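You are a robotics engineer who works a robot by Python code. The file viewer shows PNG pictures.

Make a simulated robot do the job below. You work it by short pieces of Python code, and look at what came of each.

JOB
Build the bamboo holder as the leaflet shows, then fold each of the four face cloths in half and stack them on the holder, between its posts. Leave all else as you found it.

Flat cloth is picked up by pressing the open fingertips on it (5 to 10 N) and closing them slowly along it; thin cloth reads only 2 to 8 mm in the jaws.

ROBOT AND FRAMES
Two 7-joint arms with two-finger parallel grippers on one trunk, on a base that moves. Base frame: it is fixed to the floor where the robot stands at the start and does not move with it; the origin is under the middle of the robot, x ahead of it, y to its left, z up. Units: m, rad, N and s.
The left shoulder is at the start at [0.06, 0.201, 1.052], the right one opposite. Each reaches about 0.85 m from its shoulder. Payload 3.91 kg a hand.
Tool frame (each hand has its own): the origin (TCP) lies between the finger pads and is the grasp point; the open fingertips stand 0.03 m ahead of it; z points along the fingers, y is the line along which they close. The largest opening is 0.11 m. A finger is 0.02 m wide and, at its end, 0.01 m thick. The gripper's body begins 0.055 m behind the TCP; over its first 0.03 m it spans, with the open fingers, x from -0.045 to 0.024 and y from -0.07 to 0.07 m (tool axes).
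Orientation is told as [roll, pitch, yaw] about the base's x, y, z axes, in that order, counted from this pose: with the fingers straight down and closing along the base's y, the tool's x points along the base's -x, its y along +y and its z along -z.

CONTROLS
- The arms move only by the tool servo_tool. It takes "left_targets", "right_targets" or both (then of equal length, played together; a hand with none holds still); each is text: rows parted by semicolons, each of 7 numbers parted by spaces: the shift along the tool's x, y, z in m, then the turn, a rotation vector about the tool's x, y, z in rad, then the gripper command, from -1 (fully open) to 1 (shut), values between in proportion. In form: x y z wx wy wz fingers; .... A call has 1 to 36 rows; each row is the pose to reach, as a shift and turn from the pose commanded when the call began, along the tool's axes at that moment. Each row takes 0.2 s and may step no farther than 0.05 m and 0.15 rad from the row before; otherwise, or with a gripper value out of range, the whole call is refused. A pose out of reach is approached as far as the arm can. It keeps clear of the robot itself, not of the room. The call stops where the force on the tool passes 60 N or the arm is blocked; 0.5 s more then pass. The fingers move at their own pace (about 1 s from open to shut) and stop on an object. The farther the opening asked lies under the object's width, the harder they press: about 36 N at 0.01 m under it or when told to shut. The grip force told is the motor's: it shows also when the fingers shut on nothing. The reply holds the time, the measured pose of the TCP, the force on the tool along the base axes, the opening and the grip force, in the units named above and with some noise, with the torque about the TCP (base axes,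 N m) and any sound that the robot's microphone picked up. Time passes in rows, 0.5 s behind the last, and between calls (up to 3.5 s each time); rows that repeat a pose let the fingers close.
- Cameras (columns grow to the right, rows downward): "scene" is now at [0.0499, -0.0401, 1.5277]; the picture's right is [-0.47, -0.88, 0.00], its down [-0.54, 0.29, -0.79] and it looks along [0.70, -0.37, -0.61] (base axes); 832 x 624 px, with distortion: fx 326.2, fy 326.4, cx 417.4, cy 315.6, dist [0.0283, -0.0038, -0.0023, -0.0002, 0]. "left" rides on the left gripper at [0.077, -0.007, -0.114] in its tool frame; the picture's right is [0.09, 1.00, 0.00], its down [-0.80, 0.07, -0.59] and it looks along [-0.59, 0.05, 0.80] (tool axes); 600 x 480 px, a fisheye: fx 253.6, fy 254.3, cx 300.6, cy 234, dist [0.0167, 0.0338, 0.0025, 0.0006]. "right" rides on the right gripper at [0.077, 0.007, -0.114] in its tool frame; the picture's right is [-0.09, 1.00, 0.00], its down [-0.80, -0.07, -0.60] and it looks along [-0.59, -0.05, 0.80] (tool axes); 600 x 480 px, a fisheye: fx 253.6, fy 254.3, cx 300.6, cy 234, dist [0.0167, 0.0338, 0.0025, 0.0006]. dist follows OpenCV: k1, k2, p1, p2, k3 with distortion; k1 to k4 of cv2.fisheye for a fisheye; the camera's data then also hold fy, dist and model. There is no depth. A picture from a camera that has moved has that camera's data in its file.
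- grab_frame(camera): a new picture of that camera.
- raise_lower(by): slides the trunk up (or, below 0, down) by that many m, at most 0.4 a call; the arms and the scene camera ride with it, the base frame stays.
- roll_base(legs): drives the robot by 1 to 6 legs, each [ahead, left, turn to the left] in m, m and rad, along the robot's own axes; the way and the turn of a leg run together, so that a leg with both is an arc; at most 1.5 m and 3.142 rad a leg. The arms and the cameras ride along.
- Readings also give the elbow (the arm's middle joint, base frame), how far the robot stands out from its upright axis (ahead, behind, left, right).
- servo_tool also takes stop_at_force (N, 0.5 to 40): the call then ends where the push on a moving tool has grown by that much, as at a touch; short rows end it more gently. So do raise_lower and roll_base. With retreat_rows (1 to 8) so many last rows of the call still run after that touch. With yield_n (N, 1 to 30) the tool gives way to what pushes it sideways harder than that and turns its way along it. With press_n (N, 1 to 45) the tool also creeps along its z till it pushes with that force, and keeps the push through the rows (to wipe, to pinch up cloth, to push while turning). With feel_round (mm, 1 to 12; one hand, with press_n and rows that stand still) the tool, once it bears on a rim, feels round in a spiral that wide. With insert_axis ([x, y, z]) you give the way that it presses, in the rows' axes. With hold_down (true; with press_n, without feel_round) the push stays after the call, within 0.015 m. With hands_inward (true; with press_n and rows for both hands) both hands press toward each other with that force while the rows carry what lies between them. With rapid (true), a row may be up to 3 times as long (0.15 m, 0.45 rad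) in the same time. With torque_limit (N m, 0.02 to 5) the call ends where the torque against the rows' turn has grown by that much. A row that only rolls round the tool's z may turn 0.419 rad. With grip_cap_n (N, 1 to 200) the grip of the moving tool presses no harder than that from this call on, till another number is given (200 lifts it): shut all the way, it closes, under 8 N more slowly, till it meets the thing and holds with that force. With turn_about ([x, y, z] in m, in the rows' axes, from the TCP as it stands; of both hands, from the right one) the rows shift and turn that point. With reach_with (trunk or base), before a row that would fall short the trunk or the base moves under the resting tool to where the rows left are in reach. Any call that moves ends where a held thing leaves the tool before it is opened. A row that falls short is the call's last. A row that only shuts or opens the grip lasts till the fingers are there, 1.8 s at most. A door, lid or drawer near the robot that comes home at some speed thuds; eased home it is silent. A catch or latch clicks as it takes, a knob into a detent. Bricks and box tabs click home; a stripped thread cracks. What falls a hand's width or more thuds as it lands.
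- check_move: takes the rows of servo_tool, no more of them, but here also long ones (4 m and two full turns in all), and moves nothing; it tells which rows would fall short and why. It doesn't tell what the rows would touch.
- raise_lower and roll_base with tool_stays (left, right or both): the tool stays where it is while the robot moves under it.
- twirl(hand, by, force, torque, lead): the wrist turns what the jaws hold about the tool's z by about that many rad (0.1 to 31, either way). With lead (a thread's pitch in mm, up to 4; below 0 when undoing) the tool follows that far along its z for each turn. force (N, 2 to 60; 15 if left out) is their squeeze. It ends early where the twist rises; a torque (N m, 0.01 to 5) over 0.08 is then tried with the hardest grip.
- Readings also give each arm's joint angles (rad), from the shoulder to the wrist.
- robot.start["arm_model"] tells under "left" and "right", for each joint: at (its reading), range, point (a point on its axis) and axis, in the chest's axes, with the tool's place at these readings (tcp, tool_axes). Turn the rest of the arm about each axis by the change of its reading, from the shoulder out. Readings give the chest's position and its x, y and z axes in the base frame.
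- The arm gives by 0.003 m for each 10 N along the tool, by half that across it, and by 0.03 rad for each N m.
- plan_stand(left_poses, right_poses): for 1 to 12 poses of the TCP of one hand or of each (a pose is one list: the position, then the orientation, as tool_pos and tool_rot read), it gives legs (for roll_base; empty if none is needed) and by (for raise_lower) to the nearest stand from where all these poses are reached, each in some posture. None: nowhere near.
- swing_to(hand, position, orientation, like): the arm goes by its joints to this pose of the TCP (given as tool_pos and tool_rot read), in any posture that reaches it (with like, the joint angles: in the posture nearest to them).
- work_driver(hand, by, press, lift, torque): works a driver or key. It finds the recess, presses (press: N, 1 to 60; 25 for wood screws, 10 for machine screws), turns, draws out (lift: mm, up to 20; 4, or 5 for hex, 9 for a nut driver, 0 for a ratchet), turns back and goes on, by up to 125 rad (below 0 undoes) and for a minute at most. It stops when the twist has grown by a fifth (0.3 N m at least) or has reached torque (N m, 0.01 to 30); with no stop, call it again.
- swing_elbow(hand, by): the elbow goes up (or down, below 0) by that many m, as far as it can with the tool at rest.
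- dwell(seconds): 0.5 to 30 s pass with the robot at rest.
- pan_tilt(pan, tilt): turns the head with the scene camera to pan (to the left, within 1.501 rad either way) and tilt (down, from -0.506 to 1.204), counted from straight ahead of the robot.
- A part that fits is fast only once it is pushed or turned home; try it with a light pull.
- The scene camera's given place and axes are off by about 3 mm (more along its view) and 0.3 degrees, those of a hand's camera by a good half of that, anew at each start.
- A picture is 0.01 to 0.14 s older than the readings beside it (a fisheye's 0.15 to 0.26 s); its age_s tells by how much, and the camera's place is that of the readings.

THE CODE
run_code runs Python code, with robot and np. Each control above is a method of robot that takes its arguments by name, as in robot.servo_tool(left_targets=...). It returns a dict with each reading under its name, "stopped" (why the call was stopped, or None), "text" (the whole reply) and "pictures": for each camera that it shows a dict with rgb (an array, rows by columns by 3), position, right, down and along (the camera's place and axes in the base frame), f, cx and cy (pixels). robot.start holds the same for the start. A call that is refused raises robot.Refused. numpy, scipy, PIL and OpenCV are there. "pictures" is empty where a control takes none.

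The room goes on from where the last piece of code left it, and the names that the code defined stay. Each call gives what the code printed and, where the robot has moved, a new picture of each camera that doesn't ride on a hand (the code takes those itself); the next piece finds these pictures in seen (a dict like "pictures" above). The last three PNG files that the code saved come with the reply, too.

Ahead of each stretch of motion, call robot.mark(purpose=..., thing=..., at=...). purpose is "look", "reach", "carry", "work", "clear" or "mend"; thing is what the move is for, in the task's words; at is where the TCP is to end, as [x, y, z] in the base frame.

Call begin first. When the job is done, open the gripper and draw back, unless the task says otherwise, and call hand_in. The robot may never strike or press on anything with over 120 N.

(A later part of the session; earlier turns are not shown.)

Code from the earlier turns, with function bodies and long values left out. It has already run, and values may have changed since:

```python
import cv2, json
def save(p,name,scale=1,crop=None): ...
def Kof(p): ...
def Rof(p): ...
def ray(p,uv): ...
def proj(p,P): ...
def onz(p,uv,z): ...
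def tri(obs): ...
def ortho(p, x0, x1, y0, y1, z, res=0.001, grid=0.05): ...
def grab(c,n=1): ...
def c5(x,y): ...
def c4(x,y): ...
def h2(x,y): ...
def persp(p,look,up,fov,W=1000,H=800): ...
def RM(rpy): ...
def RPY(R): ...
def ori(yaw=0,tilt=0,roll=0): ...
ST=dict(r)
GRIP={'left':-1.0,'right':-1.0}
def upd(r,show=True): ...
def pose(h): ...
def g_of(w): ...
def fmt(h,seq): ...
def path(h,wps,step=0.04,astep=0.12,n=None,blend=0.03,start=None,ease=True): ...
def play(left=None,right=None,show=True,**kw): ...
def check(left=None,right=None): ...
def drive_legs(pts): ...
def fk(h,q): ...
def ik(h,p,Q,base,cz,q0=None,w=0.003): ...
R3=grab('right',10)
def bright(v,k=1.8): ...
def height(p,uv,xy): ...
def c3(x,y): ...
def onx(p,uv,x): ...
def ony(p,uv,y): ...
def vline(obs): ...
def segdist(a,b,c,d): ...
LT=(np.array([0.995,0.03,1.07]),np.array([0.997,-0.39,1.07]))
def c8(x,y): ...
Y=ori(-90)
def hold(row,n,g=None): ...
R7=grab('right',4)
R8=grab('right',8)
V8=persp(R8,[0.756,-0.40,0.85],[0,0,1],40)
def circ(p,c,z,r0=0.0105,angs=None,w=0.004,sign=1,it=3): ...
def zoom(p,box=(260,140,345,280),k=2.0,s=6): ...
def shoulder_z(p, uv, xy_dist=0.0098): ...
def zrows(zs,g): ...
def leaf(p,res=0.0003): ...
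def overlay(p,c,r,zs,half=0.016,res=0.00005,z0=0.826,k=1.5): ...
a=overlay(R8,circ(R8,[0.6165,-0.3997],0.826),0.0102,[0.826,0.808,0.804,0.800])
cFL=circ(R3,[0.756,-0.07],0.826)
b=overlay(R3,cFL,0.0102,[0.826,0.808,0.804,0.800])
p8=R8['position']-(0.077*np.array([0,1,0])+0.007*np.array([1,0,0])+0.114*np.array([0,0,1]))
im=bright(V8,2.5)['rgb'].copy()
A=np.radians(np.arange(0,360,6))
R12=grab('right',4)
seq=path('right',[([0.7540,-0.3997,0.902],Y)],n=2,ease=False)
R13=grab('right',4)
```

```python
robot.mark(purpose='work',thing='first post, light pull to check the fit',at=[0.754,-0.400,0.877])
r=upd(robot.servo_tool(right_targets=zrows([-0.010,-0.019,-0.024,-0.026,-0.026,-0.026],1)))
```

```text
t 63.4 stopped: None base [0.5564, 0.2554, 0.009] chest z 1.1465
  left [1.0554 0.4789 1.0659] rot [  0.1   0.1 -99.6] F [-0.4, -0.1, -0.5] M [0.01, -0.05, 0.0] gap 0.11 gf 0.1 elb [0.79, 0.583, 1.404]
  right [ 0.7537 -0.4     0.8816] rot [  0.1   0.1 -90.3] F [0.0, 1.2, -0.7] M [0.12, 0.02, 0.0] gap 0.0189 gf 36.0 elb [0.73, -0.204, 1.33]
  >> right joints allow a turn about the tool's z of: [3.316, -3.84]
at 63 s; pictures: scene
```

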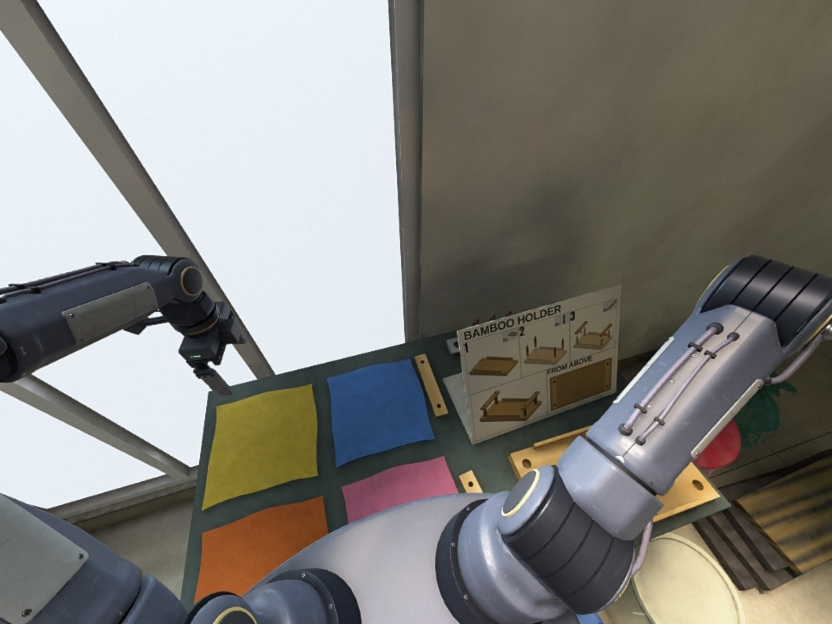

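```python
robot.mark(purpose='work',thing='first post, seated in its hole',at=[0.754,-0.400,0.876])
r=upd(robot.servo_tool(right_targets=zrows([0.005,0.010,0.013,0.013],1)))
robot.mark(purpose='clear',thing='first post',at=[0.76,-0.39,0.98])
GO=g_of(0.045)
r=upd(robot.servo_tool(right_targets=zrows([-0.006],1)+'; '+zrows([-0.006],GO)),False)
GRIP['right']=GO
robot.mark(purpose='reach',thing='second post',at=[1.114,-0.098,0.885])
seq=path('right',[([0.754,-0.399,0.99],Y),([0.84,-0.21,1.12],Y)],step=0.045)
r=play(right=seq)
R14=grab('right',10); save(R14,'r.png',2); save(leaf(bright(R14,1.8)),'b.png')
```

```text
t 64.3 stopped: None base [0.5564, 0.2555, 0.009] chest z 1.1469
  left [1.0551 0.4804 1.0651] rot [  0.1   0.  -99.6] F [-0.3, -0.2, -0.2] M [0.0, -0.04, -0.01] gap 0.11 gf 0.1 elb [0.791, 0.584, 1.404]
  right [ 0.7535 -0.4     0.8756] rot [  0.2   0.1 -90.3] F [-0.4, 3.3, 15.0] M [0.2, 0.01, 0.0] gap 0.0189 gf 36.1 elb [0.73, -0.208, 1.325]
  >> right joints allow a turn about the tool's z of: [3.316, -4.014]
t 68.3 stopped: None base [0.5564, 0.2554, 0.009] chest z 1.1466
  left [1.0554 0.4795 1.0651] rot [  0.1   0.1 -99.6] F [-0.4, -0.4, -0.3] M [0.03, -0.05, 0.0] gap 0.11 gf 0.0 elb [0.791, 0.583, 1.404]
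  right [ 0.8399 -0.209   1.1191] rot [ -0.1  -0.1 -89.8] F [0.0, 0.1, 0.0] M [-0.01, 0.0, 0.0] gap 0.0448 gf 0.1 elb [0.603, -0.058, 1.465]
  >> right joints allow a turn about the tool's z of: [1.92, -4.014]
at 68 s; pictures: scene, r.png, b.png
```

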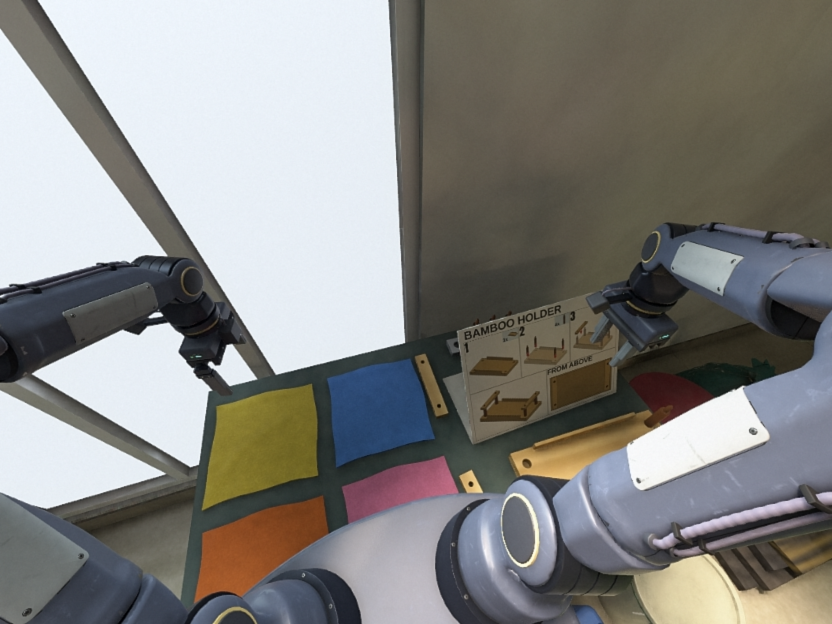

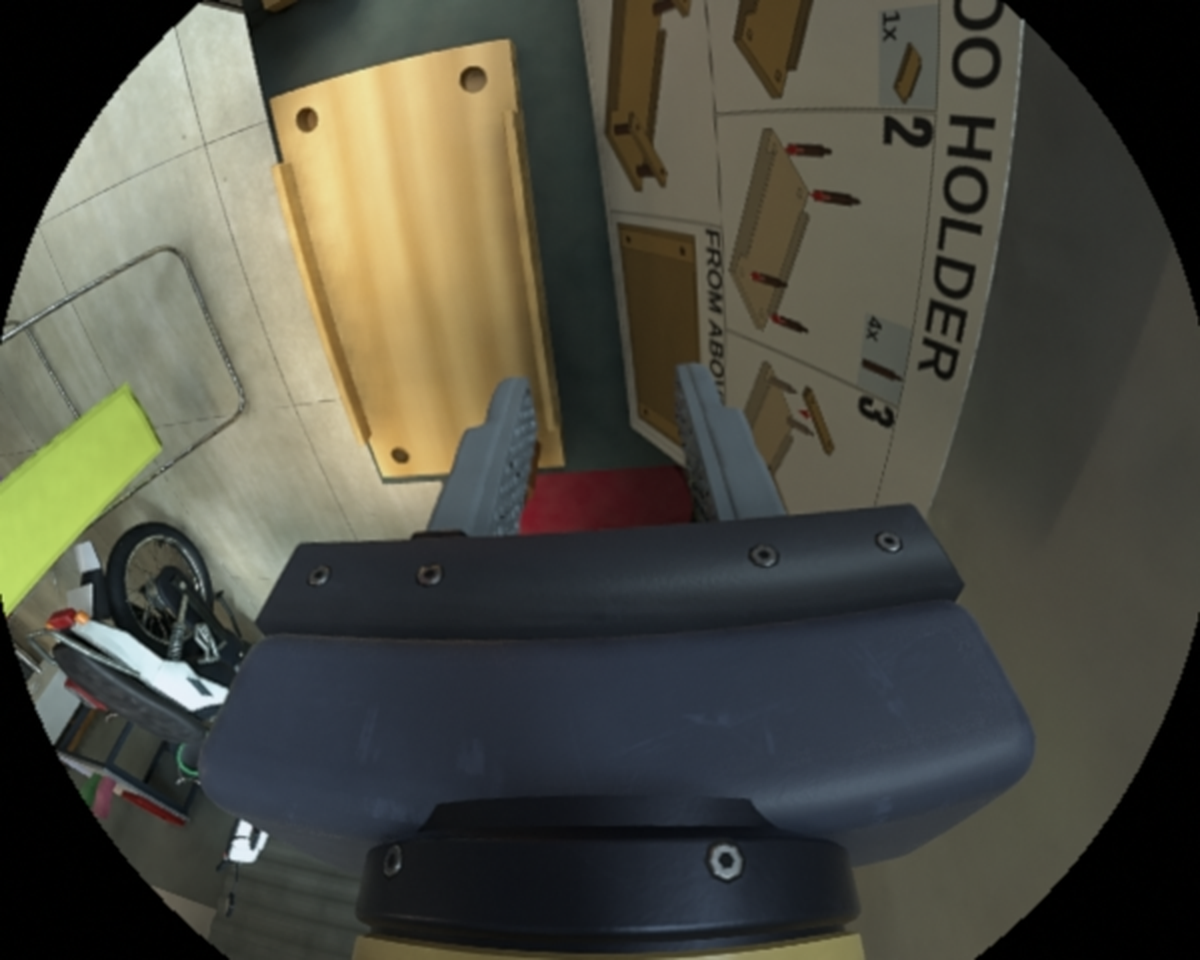

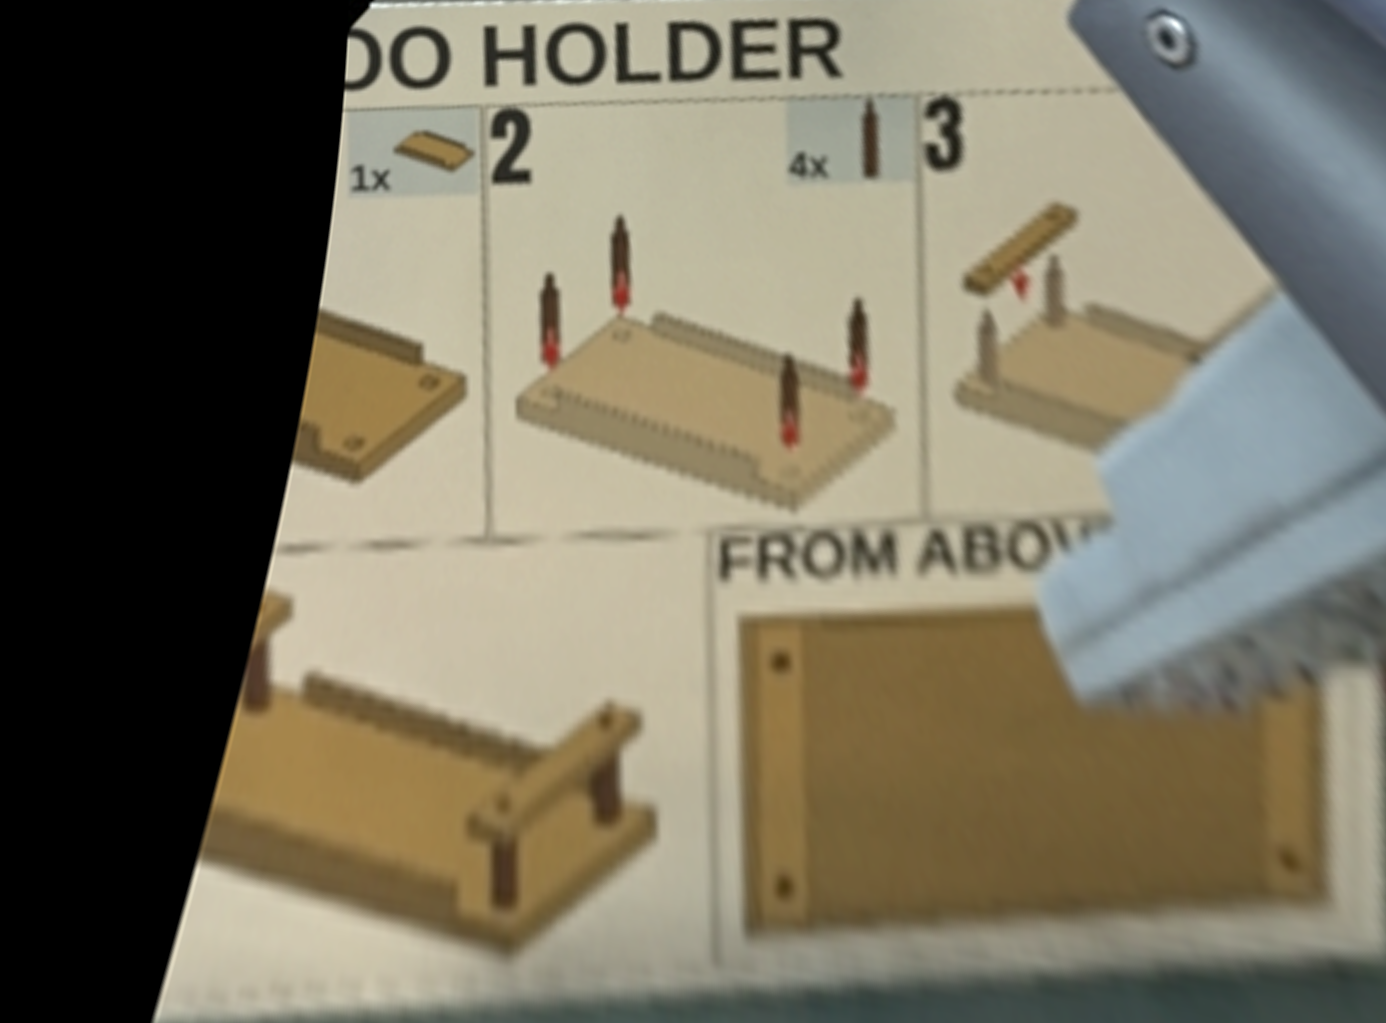

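```python
for uv in (h2(473,79),h2(307,119),h2(400,456)): print(circ(R14,onz(R14,[uv],0.826)[0],0.826))
def fetch_post(y,name,pre):
    robot.mark(purpose='reach',thing=name,at=[1.114,y,0.885])
    a=path('right',pre+[([1.114,y,1.14],Y,GO),([1.114,y,0.93],Y)],step=0.045,blend=0.035,ease=True)
    a+=[(np.array([1.114,y,z]),Y,GO) for z in (0.908,0.892,0.885)]
    a+=hold(a[-1],1)+hold(a[-1],1,1.0)
    print(len(a)); c=check(right=a)
    assert 'every row is in reach' in c['text']
    r=play(right=a)
    print('clear',segdist(np.array(ST['right_elbow']),pose('right')[0]+[0,0,0.205],*LT))
fetch_post(-0.098,'second post',[([0.96,-0.16,1.145],Y)])
R15=grab('right',4); save(np.hstack([zoom(R7,k=2.5),zoom(R15,k=2.5)]),'a.png')
```

```text
[ 0.7559 -0.0739  0.826   0.0102  0.0001]
[ 0.616  -0.073   0.826   0.01    0.0001]
[ 0.6135 -0.4003  0.826   0.0097  0.0001]
18
every row is in reach
t 72.8 stopped: None base [0.5564, 0.2554, 0.009] chest z 1.1456
  left [1.0554 0.4796 1.065 ] rot [  0.1   0.1 -99.6] F [-0.2, -0.2, -0.5] M [0.03, -0.03, 0.0] gap 0.11 gf 0.1 elb [0.789, 0.584, 1.404]
  right [ 1.1146 -0.0972  0.885 ] rot [ -0.2  -0.1 -89.8] F [0.2, 0.0, 0.1] M [0.01, 0.04, -0.01] gap 0.0187 gf 36.4 elb [0.888, -0.061, 1.305]
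  >> right joints allow a turn about the tool's z of: [2.269, -4.887]
clear 0.09647442738533248
at 73 s; pictures: scene, a.png
```

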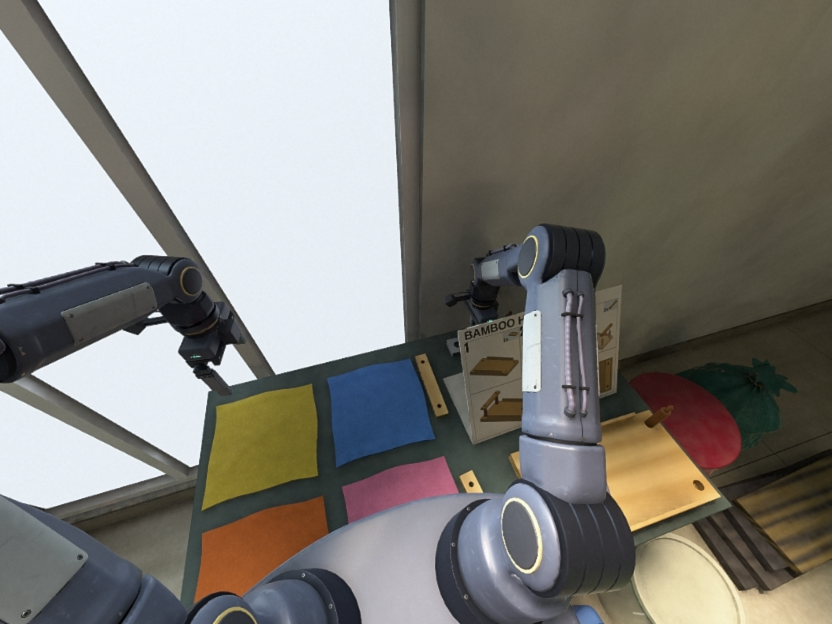

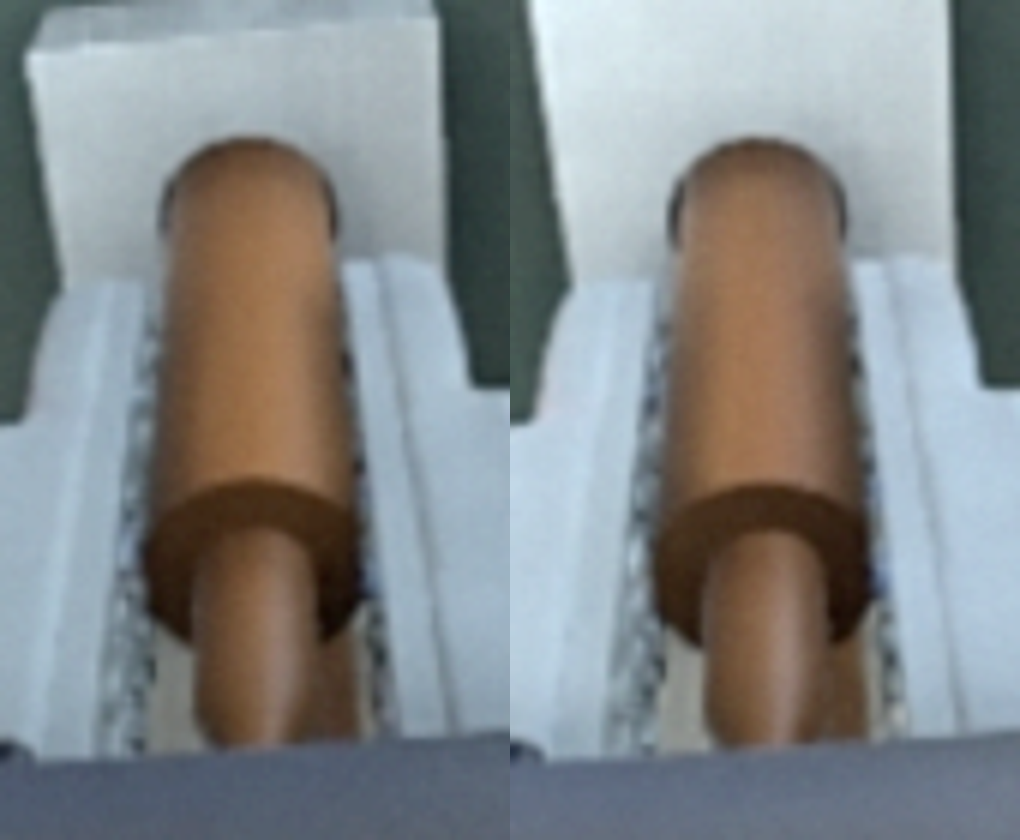

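```python
def lift_post(y,rest):
    p=pose('right')[0]
    a=path('right',[([p[0],p[1],0.92],Y)],n=3,ease=False)
    return a+path('right',[([1.112,y,1.20],Y)]+rest,start=a[-1],step=0.045,blend=0.04)
robot.mark(purpose='carry',thing='second post, to the near right hole of the base board',at=[0.6135,-0.400,0.885])
seq=lift_post(-0.098,[([0.95,-0.2,1.20],Y),([0.6135,-0.398,1.01],Y),([0.6135,-0.400,0.94],Y)])
print(len(seq)); c=check(right=seq); assert 'every row is in reach' in c['text']
r=play(right=seq)
R16=grab('right',6); save(np.hstack([zoom(R8),zoom(R16)]),'a.png')
print(circ(R16,[0.6135,-0.4003],0.826,angs=np.arange(15,165,6),w=0.003))
```

```text
26
every row is in reach
t 79.1 stopped: None base [0.5564, 0.2554, 0.009] chest z 1.1462
  left [1.0554 0.4789 1.0652] rot [  0.1   0.1 -99.6] F [-0.1, -0.3, -0.3] M [0.03, -0.02, 0.0] gap 0.11 gf 0.0 elb [0.791, 0.583, 1.404]
  right [ 0.6122 -0.3986  0.9383] rot [  0.3   0.3 -90.3] F [0.0, 0.1, -0.4] M [-0.01, 0.0, -0.01] gap 0.0187 gf 35.4 elb [0.678, -0.192, 1.368]
  >> right joints allow a turn about the tool's z of: [3.84, -3.491]
[ 0.6142 -0.3994  0.826   0.0103  0.    ]
at 79 s; pictures: scene, a.png
```

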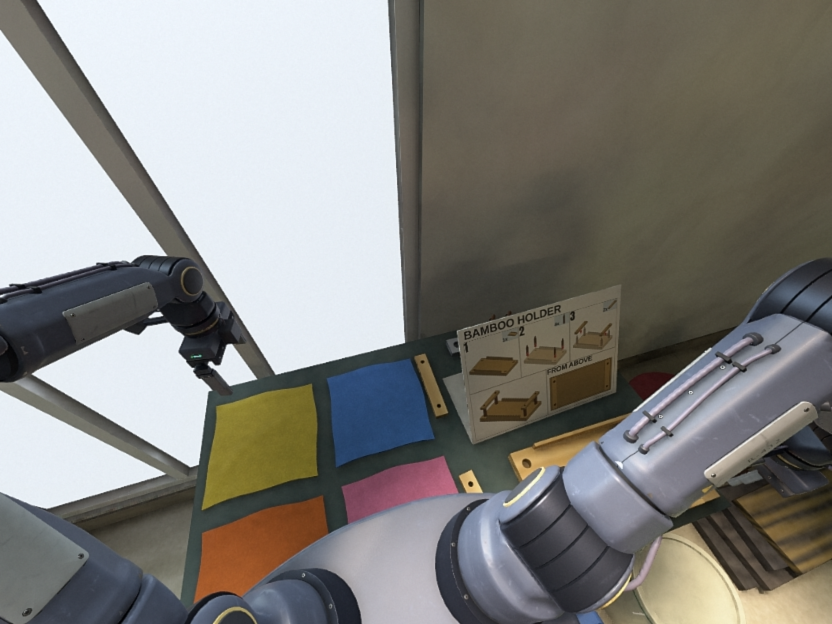

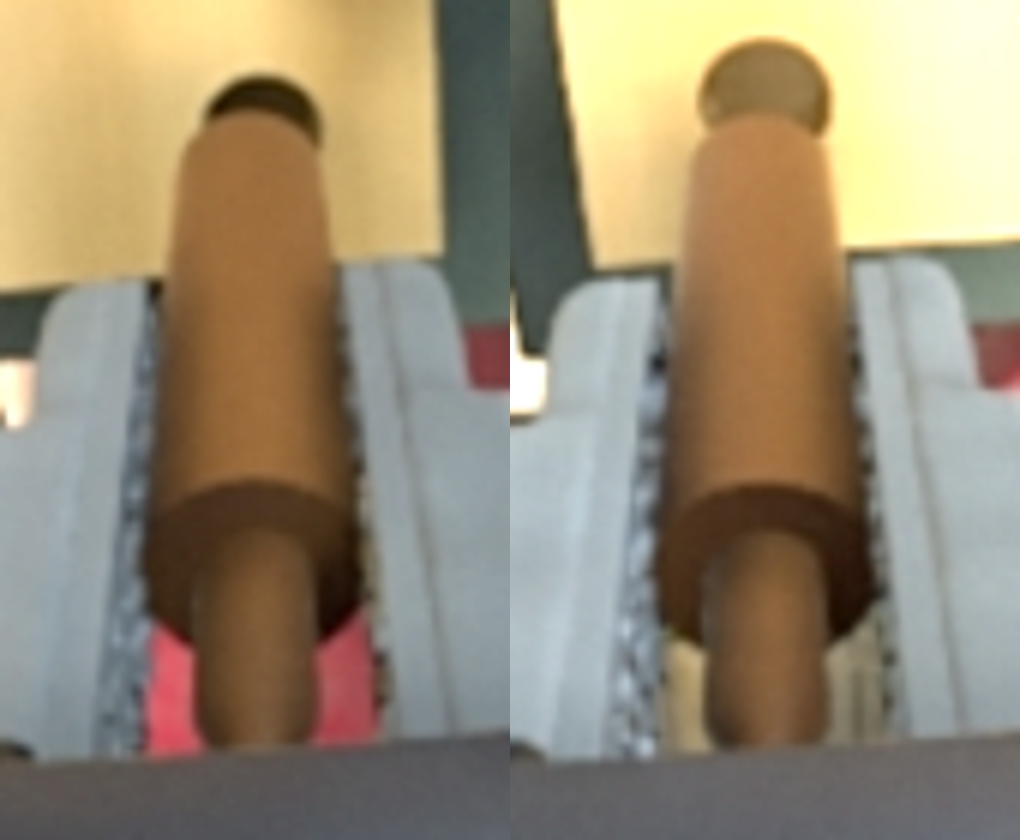

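```python
def seat_post(xy,name,n=9,F=30):
    robot.mark(purpose='carry',thing=name+', into its hole',at=[*xy,0.912])
    seq=path('right',[([*xy,0.922],Y),([*xy,0.912],Y)],step=0.015,blend=0.003)
    r=play(right=seq)
    robot.mark(purpose='work',thing=name+', pressed home in the base board',at=[*xy,0.884])
    r=upd(robot.servo_tool(right_targets=zrows([0]*n,1),press_n=F))
    return r
r=seat_post([0.6139,-0.3993],'second post',n=11)
```

```text
t 80.2 stopped: None base [0.5564, 0.2554, 0.009] chest z 1.1462
  left [1.0553 0.4788 1.0652] rot [  0.1   0.1 -99.6] F [-0.2, -0.2, -0.3] M [0.01, -0.04, 0.0] gap 0.11 gf 0.1 elb [0.791, 0.583, 1.404]
  right [ 0.6133 -0.3996  0.9115] rot [  0.1  -0.1 -89.8] F [0.2, -0.2, -0.4] M [0.03, 0.03, 0.0] gap 0.0187 gf 36.4 elb [0.681, -0.205, 1.352]
  >> right joints allow a turn about the tool's z of: [3.84, -3.665]
t 82.5 stopped: None base [0.5564, 0.2555, 0.009] chest z 1.1464
  left [1.0553 0.4813 1.0643] rot [  0.1   0.  -99.6] F [-0.3, -0.3, -0.1] M [0.03, -0.06, 0.0] gap 0.11 gf 0.0 elb [0.791, 0.583, 1.404]
  right [ 0.613  -0.3998  0.8844] rot [  0.3  -0.6 -89.8] F [1.0, 3.5, 28.2] M [0.08, -0.02, 0.0] gap 0.0189 gf 35.9 elb [0.68, -0.219, 1.334]
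  >> right joints allow a turn about the tool's z of: [3.84, -3.665]
at 83 s; pictures: scene
```

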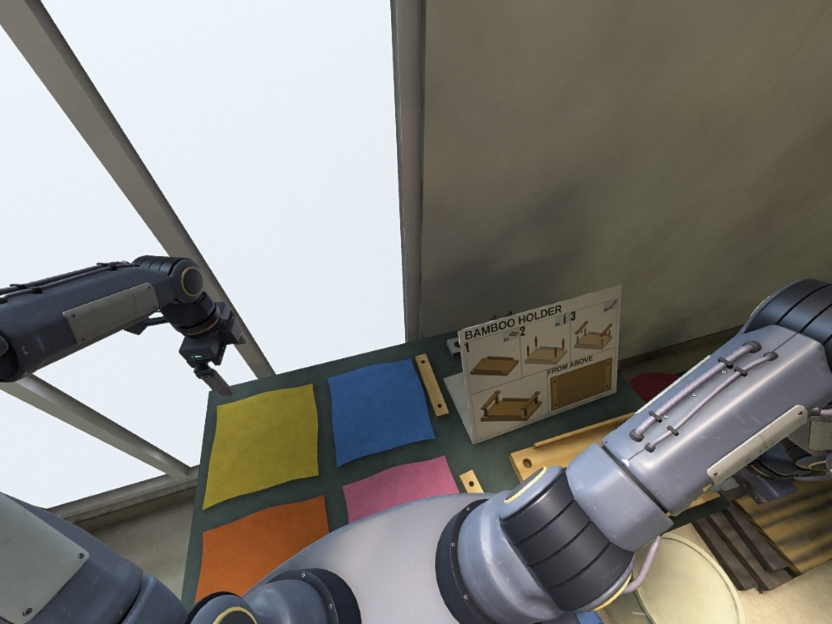

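```python
robot.mark(purpose='work',thing='second post, light pull to check the fit',at=[0.613,-0.3998,0.886])
r=upd(robot.servo_tool(right_targets=zrows([-0.008,-0.013,-0.0155,-0.0155,-0.0155],1)))
```

```text
t 83.6 stopped: None base [0.5564, 0.2554, 0.009] chest z 1.1462
  left [1.0554 0.4787 1.0657] rot [  0.1   0.1 -99.6] F [0.0, 0.1, -0.2] M [0.0, 0.01, 0.0] gap 0.11 gf 0.0 elb [0.791, 0.583, 1.404]
  right [ 0.6136 -0.3996  0.8872] rot [  0.1  -0.2 -89.8] F [-0.3, -1.0, -0.7] M [-0.04, 0.01, -0.01] gap 0.0187 gf 36.0 elb [0.681, -0.216, 1.337]
  >> right joints allow a turn about the tool's z of: [3.84, -3.665]
at 84 s; pictures: scene
```

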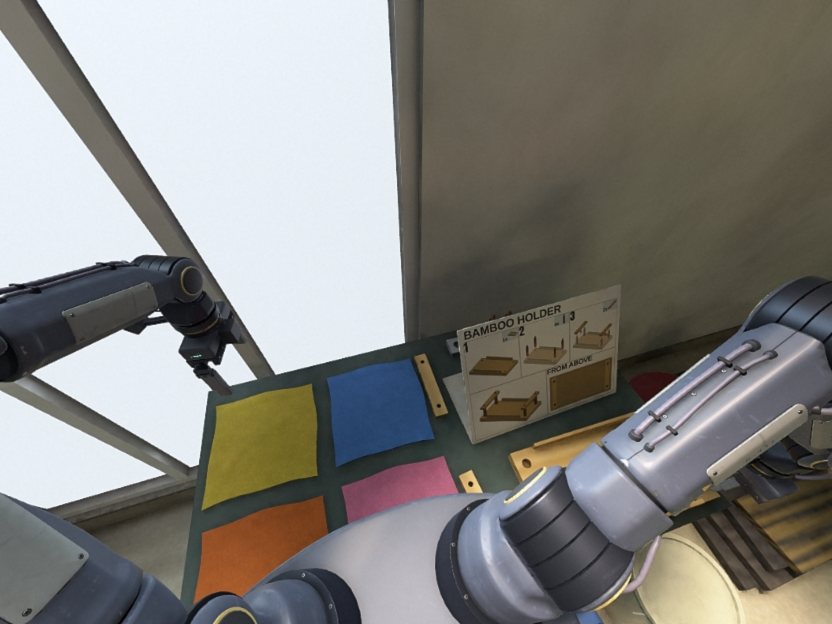

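```python
robot.mark(purpose='work',thing='second post, seated in its hole',at=[0.613,-0.3998,0.884])
r=upd(robot.servo_tool(right_targets=zrows([0.005,0.009,0.009],1)))
def let_go(name,back):
    p=pose('right')[0]
    robot.mark(purpose='clear',thing=name,at=[p[0],p[1],0.98])
    upd(robot.servo_tool(right_targets=zrows([-back],1)+'; '+zrows([-back],GO)),False); GRIP['right']=GO
let_go('second post',0.005)
fetch_post(-0.1478,'third post',[([0.6135,-0.399,1.0],Y),([0.95,-0.2,1.145],Y)])
R17=grab('right',4); save(np.hstack([zoom(R7,k=2.5),zoom(R17,k=2.5)]),'a.png')
seq=lift_post(-0.1478,[([0.95,-0.11,1.20],Y),([0.756,-0.074,1.02],Y),([0.756,-0.074,0.88],Y)])
c=check(right=seq)
```

```text
t 84.3 stopped: None base [0.5564, 0.2555, 0.009] chest z 1.1466
  left [1.0553 0.4801 1.065 ] rot [  0.1   0.  -99.6] F [-0.1, -0.1, -0.4] M [0.01, -0.01, 0.0] gap 0.11 gf 0.1 elb [0.791, 0.583, 1.404]
  right [ 0.6135 -0.3994  0.8845] rot [  0.1  -0.4 -89.8] F [-0.1, 0.8, 13.4] M [0.0, -0.01, -0.01] gap 0.0187 gf 35.8 elb [0.681, -0.218, 1.335]
  >> right joints allow a turn about the tool's z of: [3.84, -3.665]
27
every row is in reach
t 91.5 stopped: None base [0.5564, 0.2554, 0.009] chest z 1.1462
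  left [1.0554 0.4795 1.065 ] rot [  0.1   0.1 -99.6] F [-0.1, -0.1, -0.3] M [0.02, -0.02, -0.01] gap 0.11 gf 0.1 elb [0.79, 0.584, 1.404]
  right [ 1.1151 -0.1493  0.8843] rot [ -0.4   0.2 -90.3] F [0.0, -0.1, -0.1] M [0.02, -0.01, 0.0] gap 0.0187 gf 35.7 elb [0.892, -0.067, 1.294]
  >> right joints allow a turn about the tool's z of: [2.269, -4.712]
clear 0.09495187465464221
every row is in reach
at 92 s; pictures: scene, a.png
```

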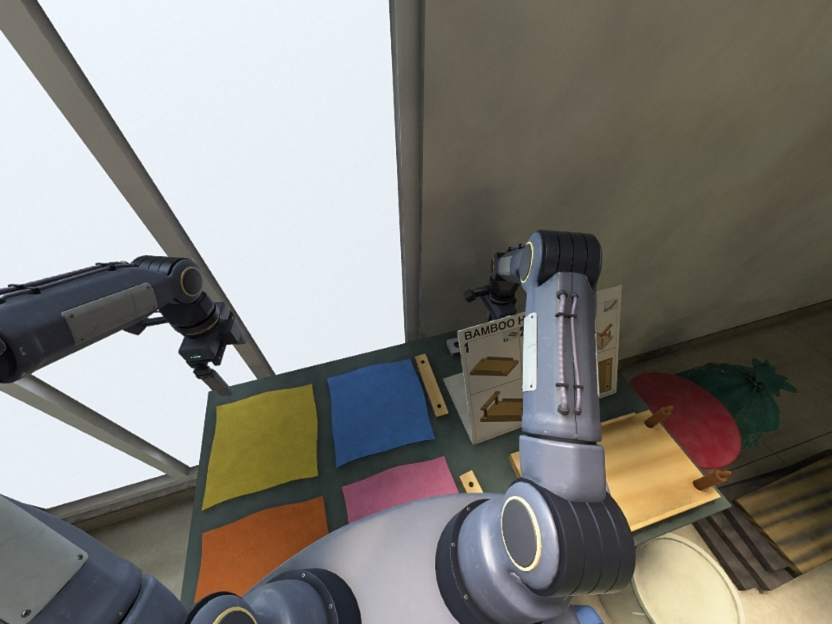

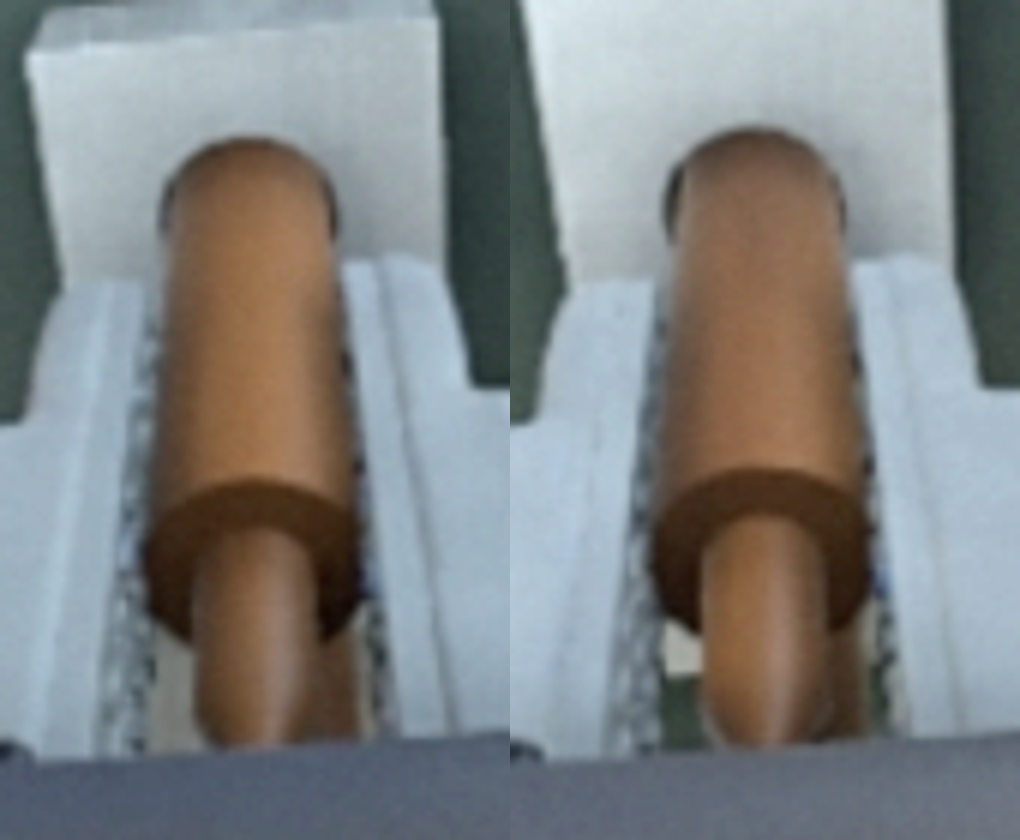

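```python
robot.mark(purpose='carry',thing='third post, to the far left hole of the base board',at=[0.756,-0.075,0.885])
seq=lift_post(-0.149,[([0.95,-0.11,1.20],Y),([0.756,-0.075,1.02],Y),([0.756,-0.075,0.94],Y)])
r=play(right=seq)
R18=grab('right',6); save(np.hstack([zoom(R16),zoom(R18)]),'a.png'); save(R18,'r.png',1.5)
print(circ(R18,[0.756,-0.074],0.826,angs=np.arange(15,165,6),w=0.003),circ(R18,[0.616,-0.073],0.826))
```

```text
t 96.4 stopped: None base [0.5564, 0.2554, 0.009] chest z 1.1463
  left [1.0552 0.4795 1.0651] rot [  0.1   0.1 -99.6] F [-0.2, -0.2, -0.5] M [0.02, -0.02, 0.0] gap 0.11 gf 0.0 elb [0.79, 0.583, 1.404]
  right [ 0.7549 -0.0753  0.9385] rot [  0.1   0.1 -89.8] F [0.2, -0.1, -0.1] M [0.01, 0.04, -0.01] gap 0.0187 gf 36.4 elb [0.696, -0.067, 1.451]
  >> right joints allow a turn about the tool's z of: [3.491, -4.887]
[ 0.7564 -0.0716  0.826   0.0105  0.    ] [ 0.6185 -0.0704  0.826   0.01    0.0001]
at 96 s; pictures: scene, a.png, r.png
```

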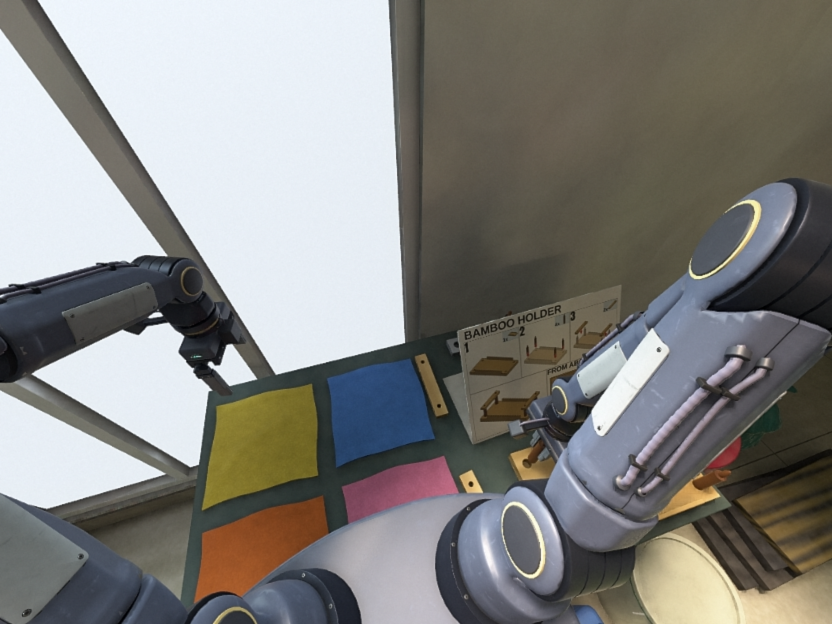

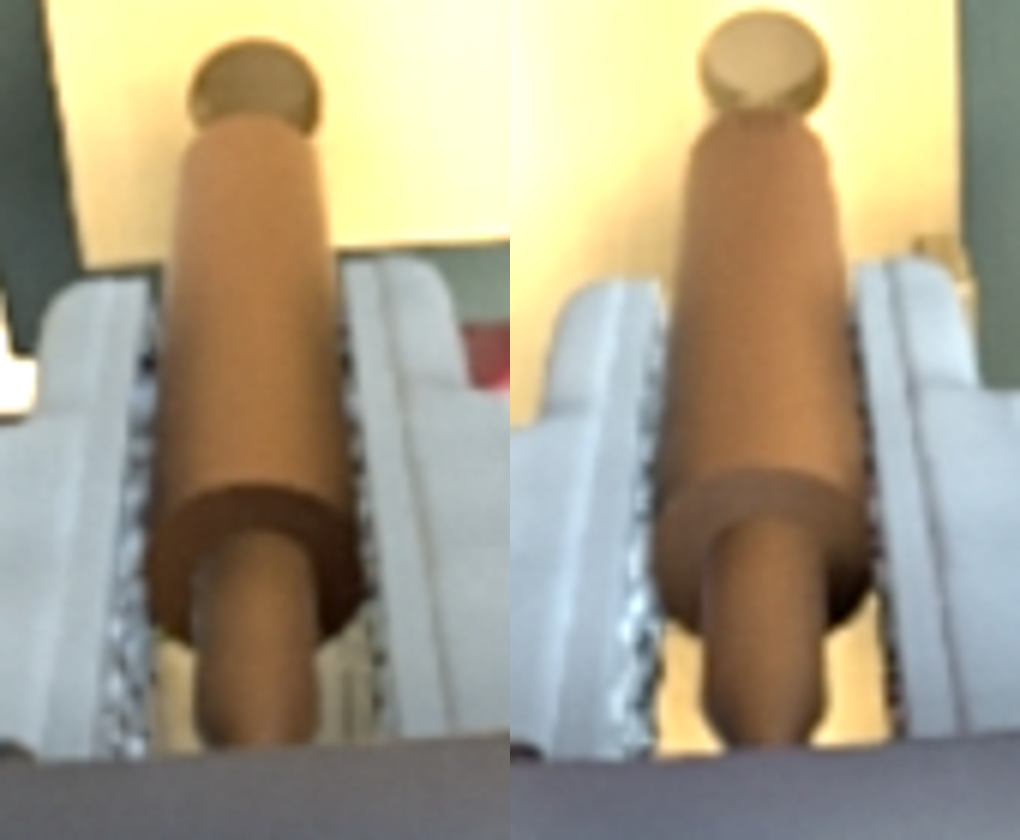

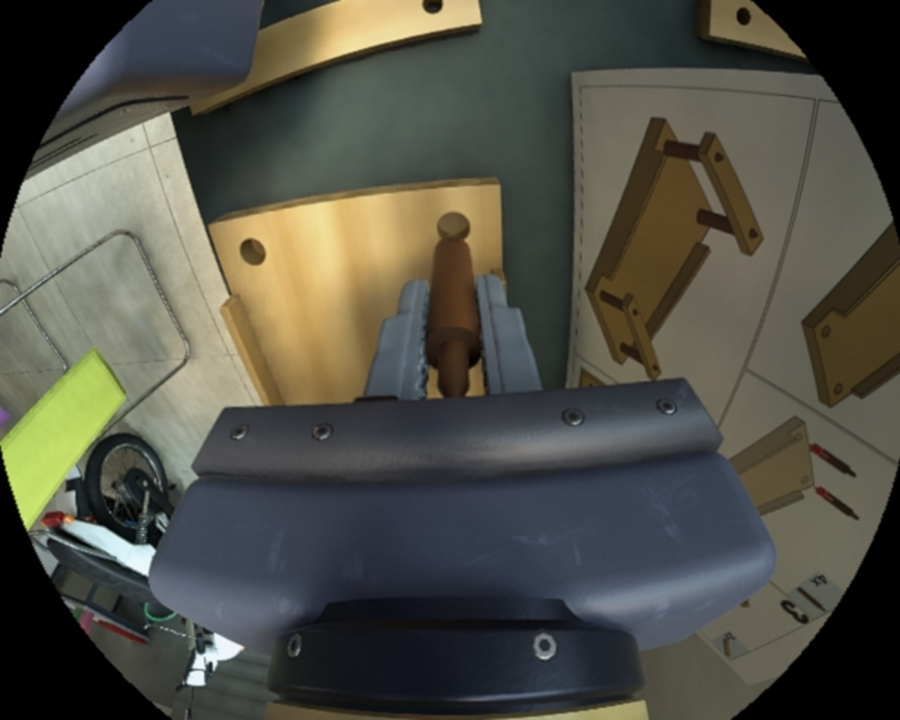

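```python
r=seat_post([0.7562,-0.0733],'third post',n=11)
```

```text
t 98.1 stopped: None base [0.5564, 0.2554, 0.009] chest z 1.1462
  left [1.0554 0.4797 1.065 ] rot [  0.1   0.1 -99.6] F [-0.3, -0.1, -0.4] M [0.01, -0.04, 0.0] gap 0.11 gf 0.0 elb [0.79, 0.583, 1.404]
  right [ 0.7564 -0.0737  0.9121] rot [  0.    0.2 -90.2] F [0.1, 0.0, -0.1] M [0.01, 0.02, 0.0] gap 0.0187 gf 36.0 elb [0.746, -0.074, 1.43]
  >> right joints allow a turn about the tool's z of: [3.665, -5.236]
t 100.5 stopped: None base [0.5564, 0.2554, 0.009] chest z 1.1464
  left [1.0551 0.4807 1.0646] rot [  0.1   0.  -99.6] F [-0.4, 0.1, -0.3] M [-0.02, -0.06, 0.0] gap 0.11 gf 0.0 elb [0.791, 0.583, 1.404]
  right [ 0.7561 -0.0735  0.8838] rot [  0.1   0.1 -90.3] F [-0.6, -0.2, 28.7] M [0.06, 0.07, 0.0] gap 0.0189 gf 36.2 elb [0.792, -0.082, 1.399]
  >> right joints allow a turn about the tool's z of: [3.491, -5.411]
at 101 s; pictures: scene
```

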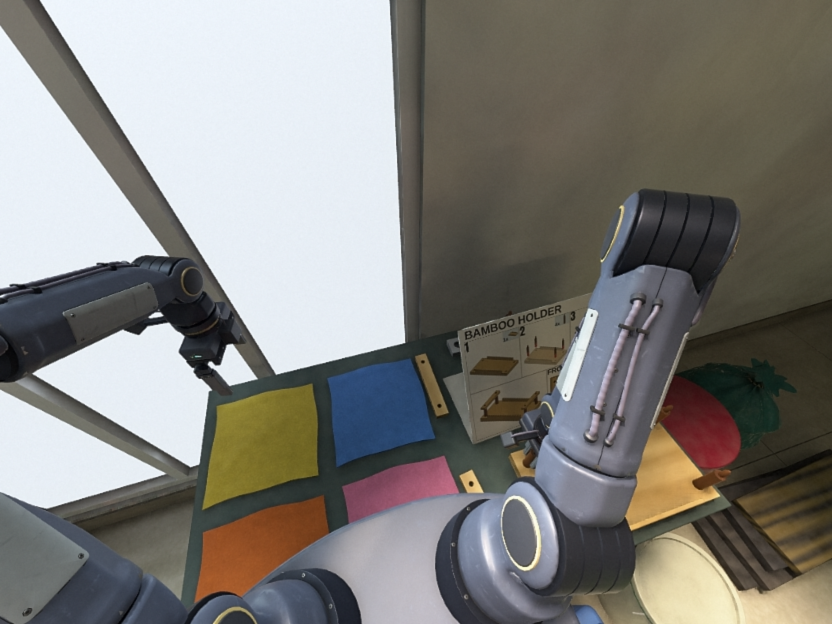

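```python
let_go('third post',0.008)
fetch_post(-0.1972,'fourth post',[([0.756,-0.074,1.0],Y),([0.94,-0.13,1.145],Y)])
R19=grab('right',4); save(np.hstack([zoom(R7,k=2.5),zoom(R19,k=2.5)]),'a.png')
for base in ([0.38,0.255,0],[0.36,0.27,0],[0.40,0.30,0]):
    for nm,p,yw in [('NL',[0.617,-0.072,0.885],-90),('rail near',[0.686,0.055,0.83],0),('rail far',[1.019,0.068,0.83],0),('R rail',[0.684,-0.4,0.93],0),('L rail',[0.686,-0.072,0.93],0)]:
        q,e,el,wr=ik('right',p,ori(yw),base,1.146,q0=[0.3,0.63,0.,1.8,-0.49,0.7,2.0 if yw else 0.3])
        print(base,nm,q.round(2),'err %.4f'%e,el.round(3))
```

```text
23
every row is in reach
t 106.9 stopped: None base [0.5564, 0.2554, 0.009] chest z 1.1454
  left [1.0554 0.4795 1.065 ] rot [  0.1   0.1 -99.6] F [-0.6, -0.2, -0.4] M [0.01, -0.07, 0.0] gap 0.11 gf 0.1 elb [0.789, 0.584, 1.404]
  right [ 1.1144 -0.1962  0.8862] rot [  0.   -0.4 -89.7] F [0.0, 0.2, -0.2] M [-0.02, 0.0, 0.0] gap 0.0187 gf 36.1 elb [0.895, -0.073, 1.282]
  >> right joints allow a turn about the tool's z of: [2.269, -4.538]
clear 0.09379953325552483
[0.38, 0.255, 0] NL [ 0.67  0.5   0.01  2.45 -1.67  0.28  2.55] err 0.0004 [ 0.569 -0.144  1.39 ]
[0.38, 0.255, 0] rail near [ 0.47  0.96  0.34  2.3  -1.84  0.64  1.59] err 0.0003 [ 0.689 -0.131  1.286]
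[0.38, 0.255, 0] rail far [ 0.06  1.34  0.05  0.89 -0.49  0.96  0.24] err 0.0001 [0.771 0.006 1.214]
[0.38, 0.255, 0] R rail [ 1.15  0.66  0.15  1.32 -0.35  0.89 -0.86] err 0.0001 [ 0.527 -0.216  1.332]
[0.38, 0.255, 0] L rail [ 0.36  0.41 -0.12  2.27 -0.74  0.4   0.21] err 0.0000 [ 0.567 -0.097  1.422]
[0.36, 0.27, 0] NL [ 0.29  0.55 -0.42  2.37 -0.86  0.09  1.79] err 0.0001 [ 0.59  -0.078  1.401]
[0.36, 0.27, 0] rail near [ 0.38  0.91  0.21  2.23 -1.72  0.51  1.46] err 0.0003 [ 0.67  -0.096  1.307]
[0.36, 0.27, 0] rail far [ 0.09  1.39  0.06  0.74 -0.48  1.04  0.18] err 0.0002 [0.754 0.021 1.193]
[0.36, 0.27, 0] R rail [ 1.13  0.72  0.15  1.2  -0.35  0.95 -0.86] err 0.0001 [ 0.518 -0.208  1.316]
[0.36, 0.27, 0] L rail [ 0.41  0.43 -0.08  2.19 -0.68  0.45  0.13] err 0.0000 [ 0.551 -0.09   1.416]
[0.4, 0.3, 0] NL [ 0.48  0.49 -0.43  2.4  -0.92  0.05  1.64] err 0.0001 [ 0.603 -0.073  1.402]
[0.4, 0.3, 0] rail near [ 0.69  0.91  0.37  2.34 -1.93  0.64  1.47] err 0.0003 [ 0.668 -0.132  1.285]
[0.4, 0.3, 0] rail far [ 0.14  1.25  0.05  1.02 -0.51  0.89  0.2 ] err 0.0001 [0.78 0.02 1.23]
[0.4, 0.3, 0] R rail [ 1.23  0.73  0.17  1.15 -0.33  0.97 -0.97] err 0.0001 [ 0.538 -0.187  1.311]
[0.4, 0.3, 0] L rail [ 0.55  0.36 -0.09  2.25 -0.68  0.4  -0.02] err 0.0000 [ 0.564 -0.069  1.422]
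at 107 s; pictures: scene, a.png
```

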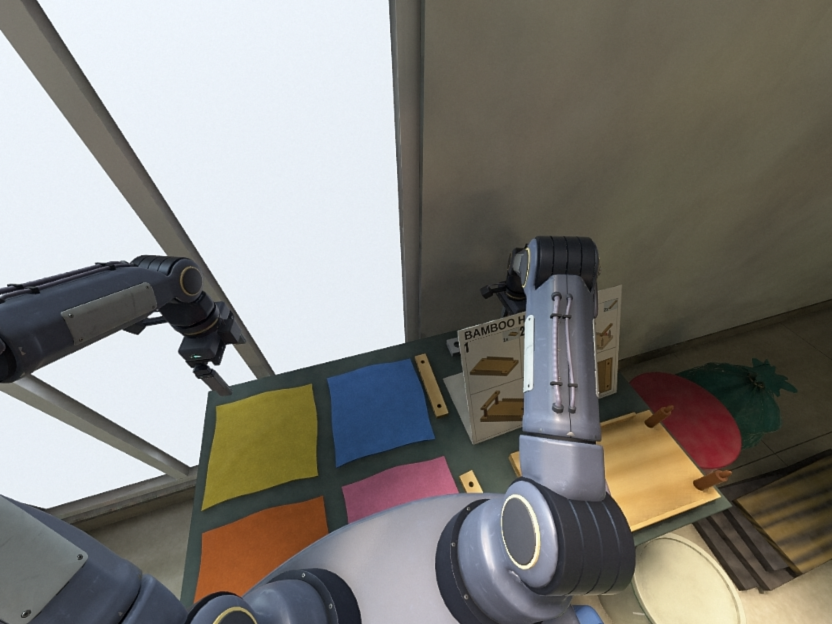

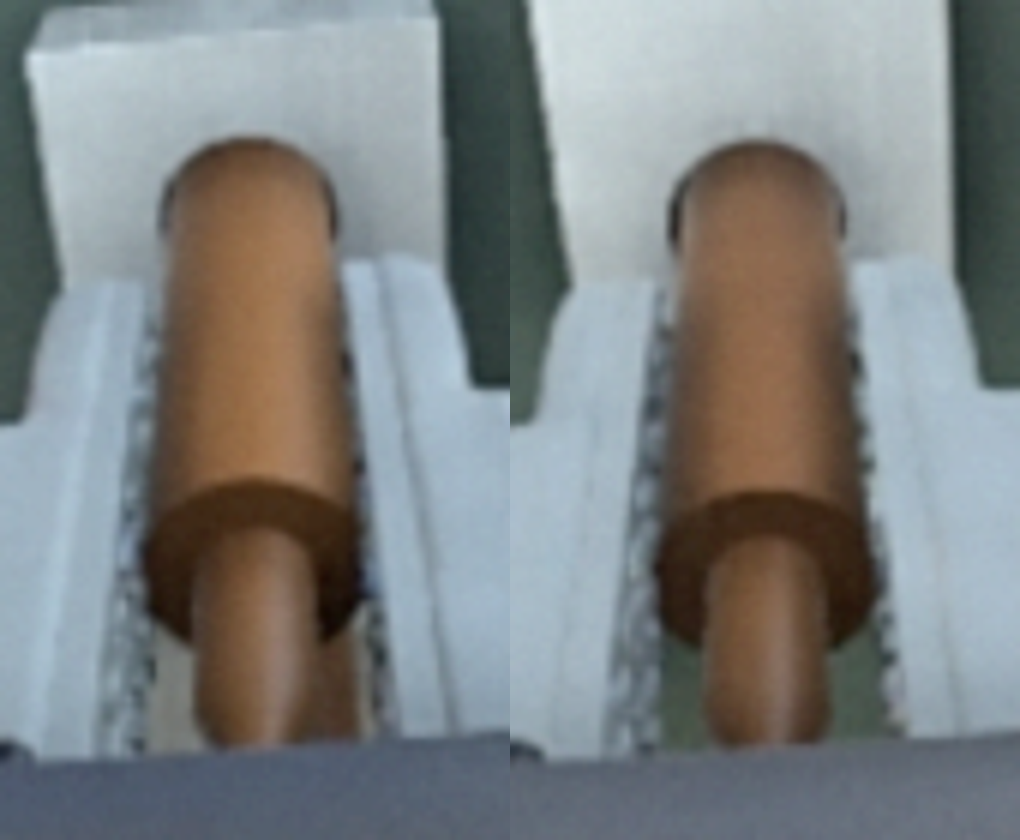

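```python
robot.mark(purpose='carry',thing='fourth post, to the near left hole of the base board',at=[0.616,-0.071,0.885])
seq=lift_post(-0.196,[([1.06,-0.185,1.20],Y)])
c=check(right=seq); assert 'every row is in reach' in c['text']
r=play(right=seq,show=False)
r=upd(robot.roll_base(legs=drive_legs([(0.385,0.31,0.0)])))
seq=path('right',[([0.617,-0.071,1.03],Y),([0.617,-0.071,0.94],Y)],step=0.045)
c=check(right=seq); assert 'every row is in reach' in c['text']
r=play(right=seq)
R20=grab('right',6); save(np.hstack([zoom(R16),zoom(R20)]),'a.png'); save(R20,'r.png',1.5)
print(circ(R20,[0.617,-0.071],0.825,angs=np.arange(15,165,6),w=0.004))
```

```text
every row is in reach
t 111.7 stopped: None base [0.3806, 0.3119, -0.006] chest z 1.1454
  left [0.8866 0.5295 1.0653] rot [   0.1    0.1 -100.2] F [-0.4, 0.0, -0.4] M [0.0, -0.05, -0.01] gap 0.11 gf 0.0 elb [0.622, 0.636, 1.404]
  right [ 0.8831 -0.1357  1.2003] rot [  0.2   0.1 -90.9] F [-0.1, 0.0, -0.4] M [0.0, -0.01, 0.0] gap 0.0187 gf 35.9 elb [0.603, 0.006, 1.423]
every row is in reach
t 114.9 stopped: None base [0.3808, 0.3119, -0.006] chest z 1.1454
  left [0.8871 0.5294 1.065 ] rot [   0.1    0.1 -100.3] F [-0.2, -0.1, -0.5] M [0.0, -0.03, -0.02] gap 0.11 gf 0.1 elb [0.623, 0.636, 1.403]
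  right [ 0.617  -0.0707  0.941 ] rot [  0.1   0.1 -89.9] F [0.1, 0.1, -0.2] M [-0.02, 0.01, 0.0] gap 0.0187 gf 35.6 elb [0.535, -0.018, 1.444]
  >> right joints allow a turn about the tool's z of: [3.316, -4.712]
[ 0.6165 -0.072   0.825   0.0105  0.    ]
at 115 s; pictures: scene, a.png, r.png
```

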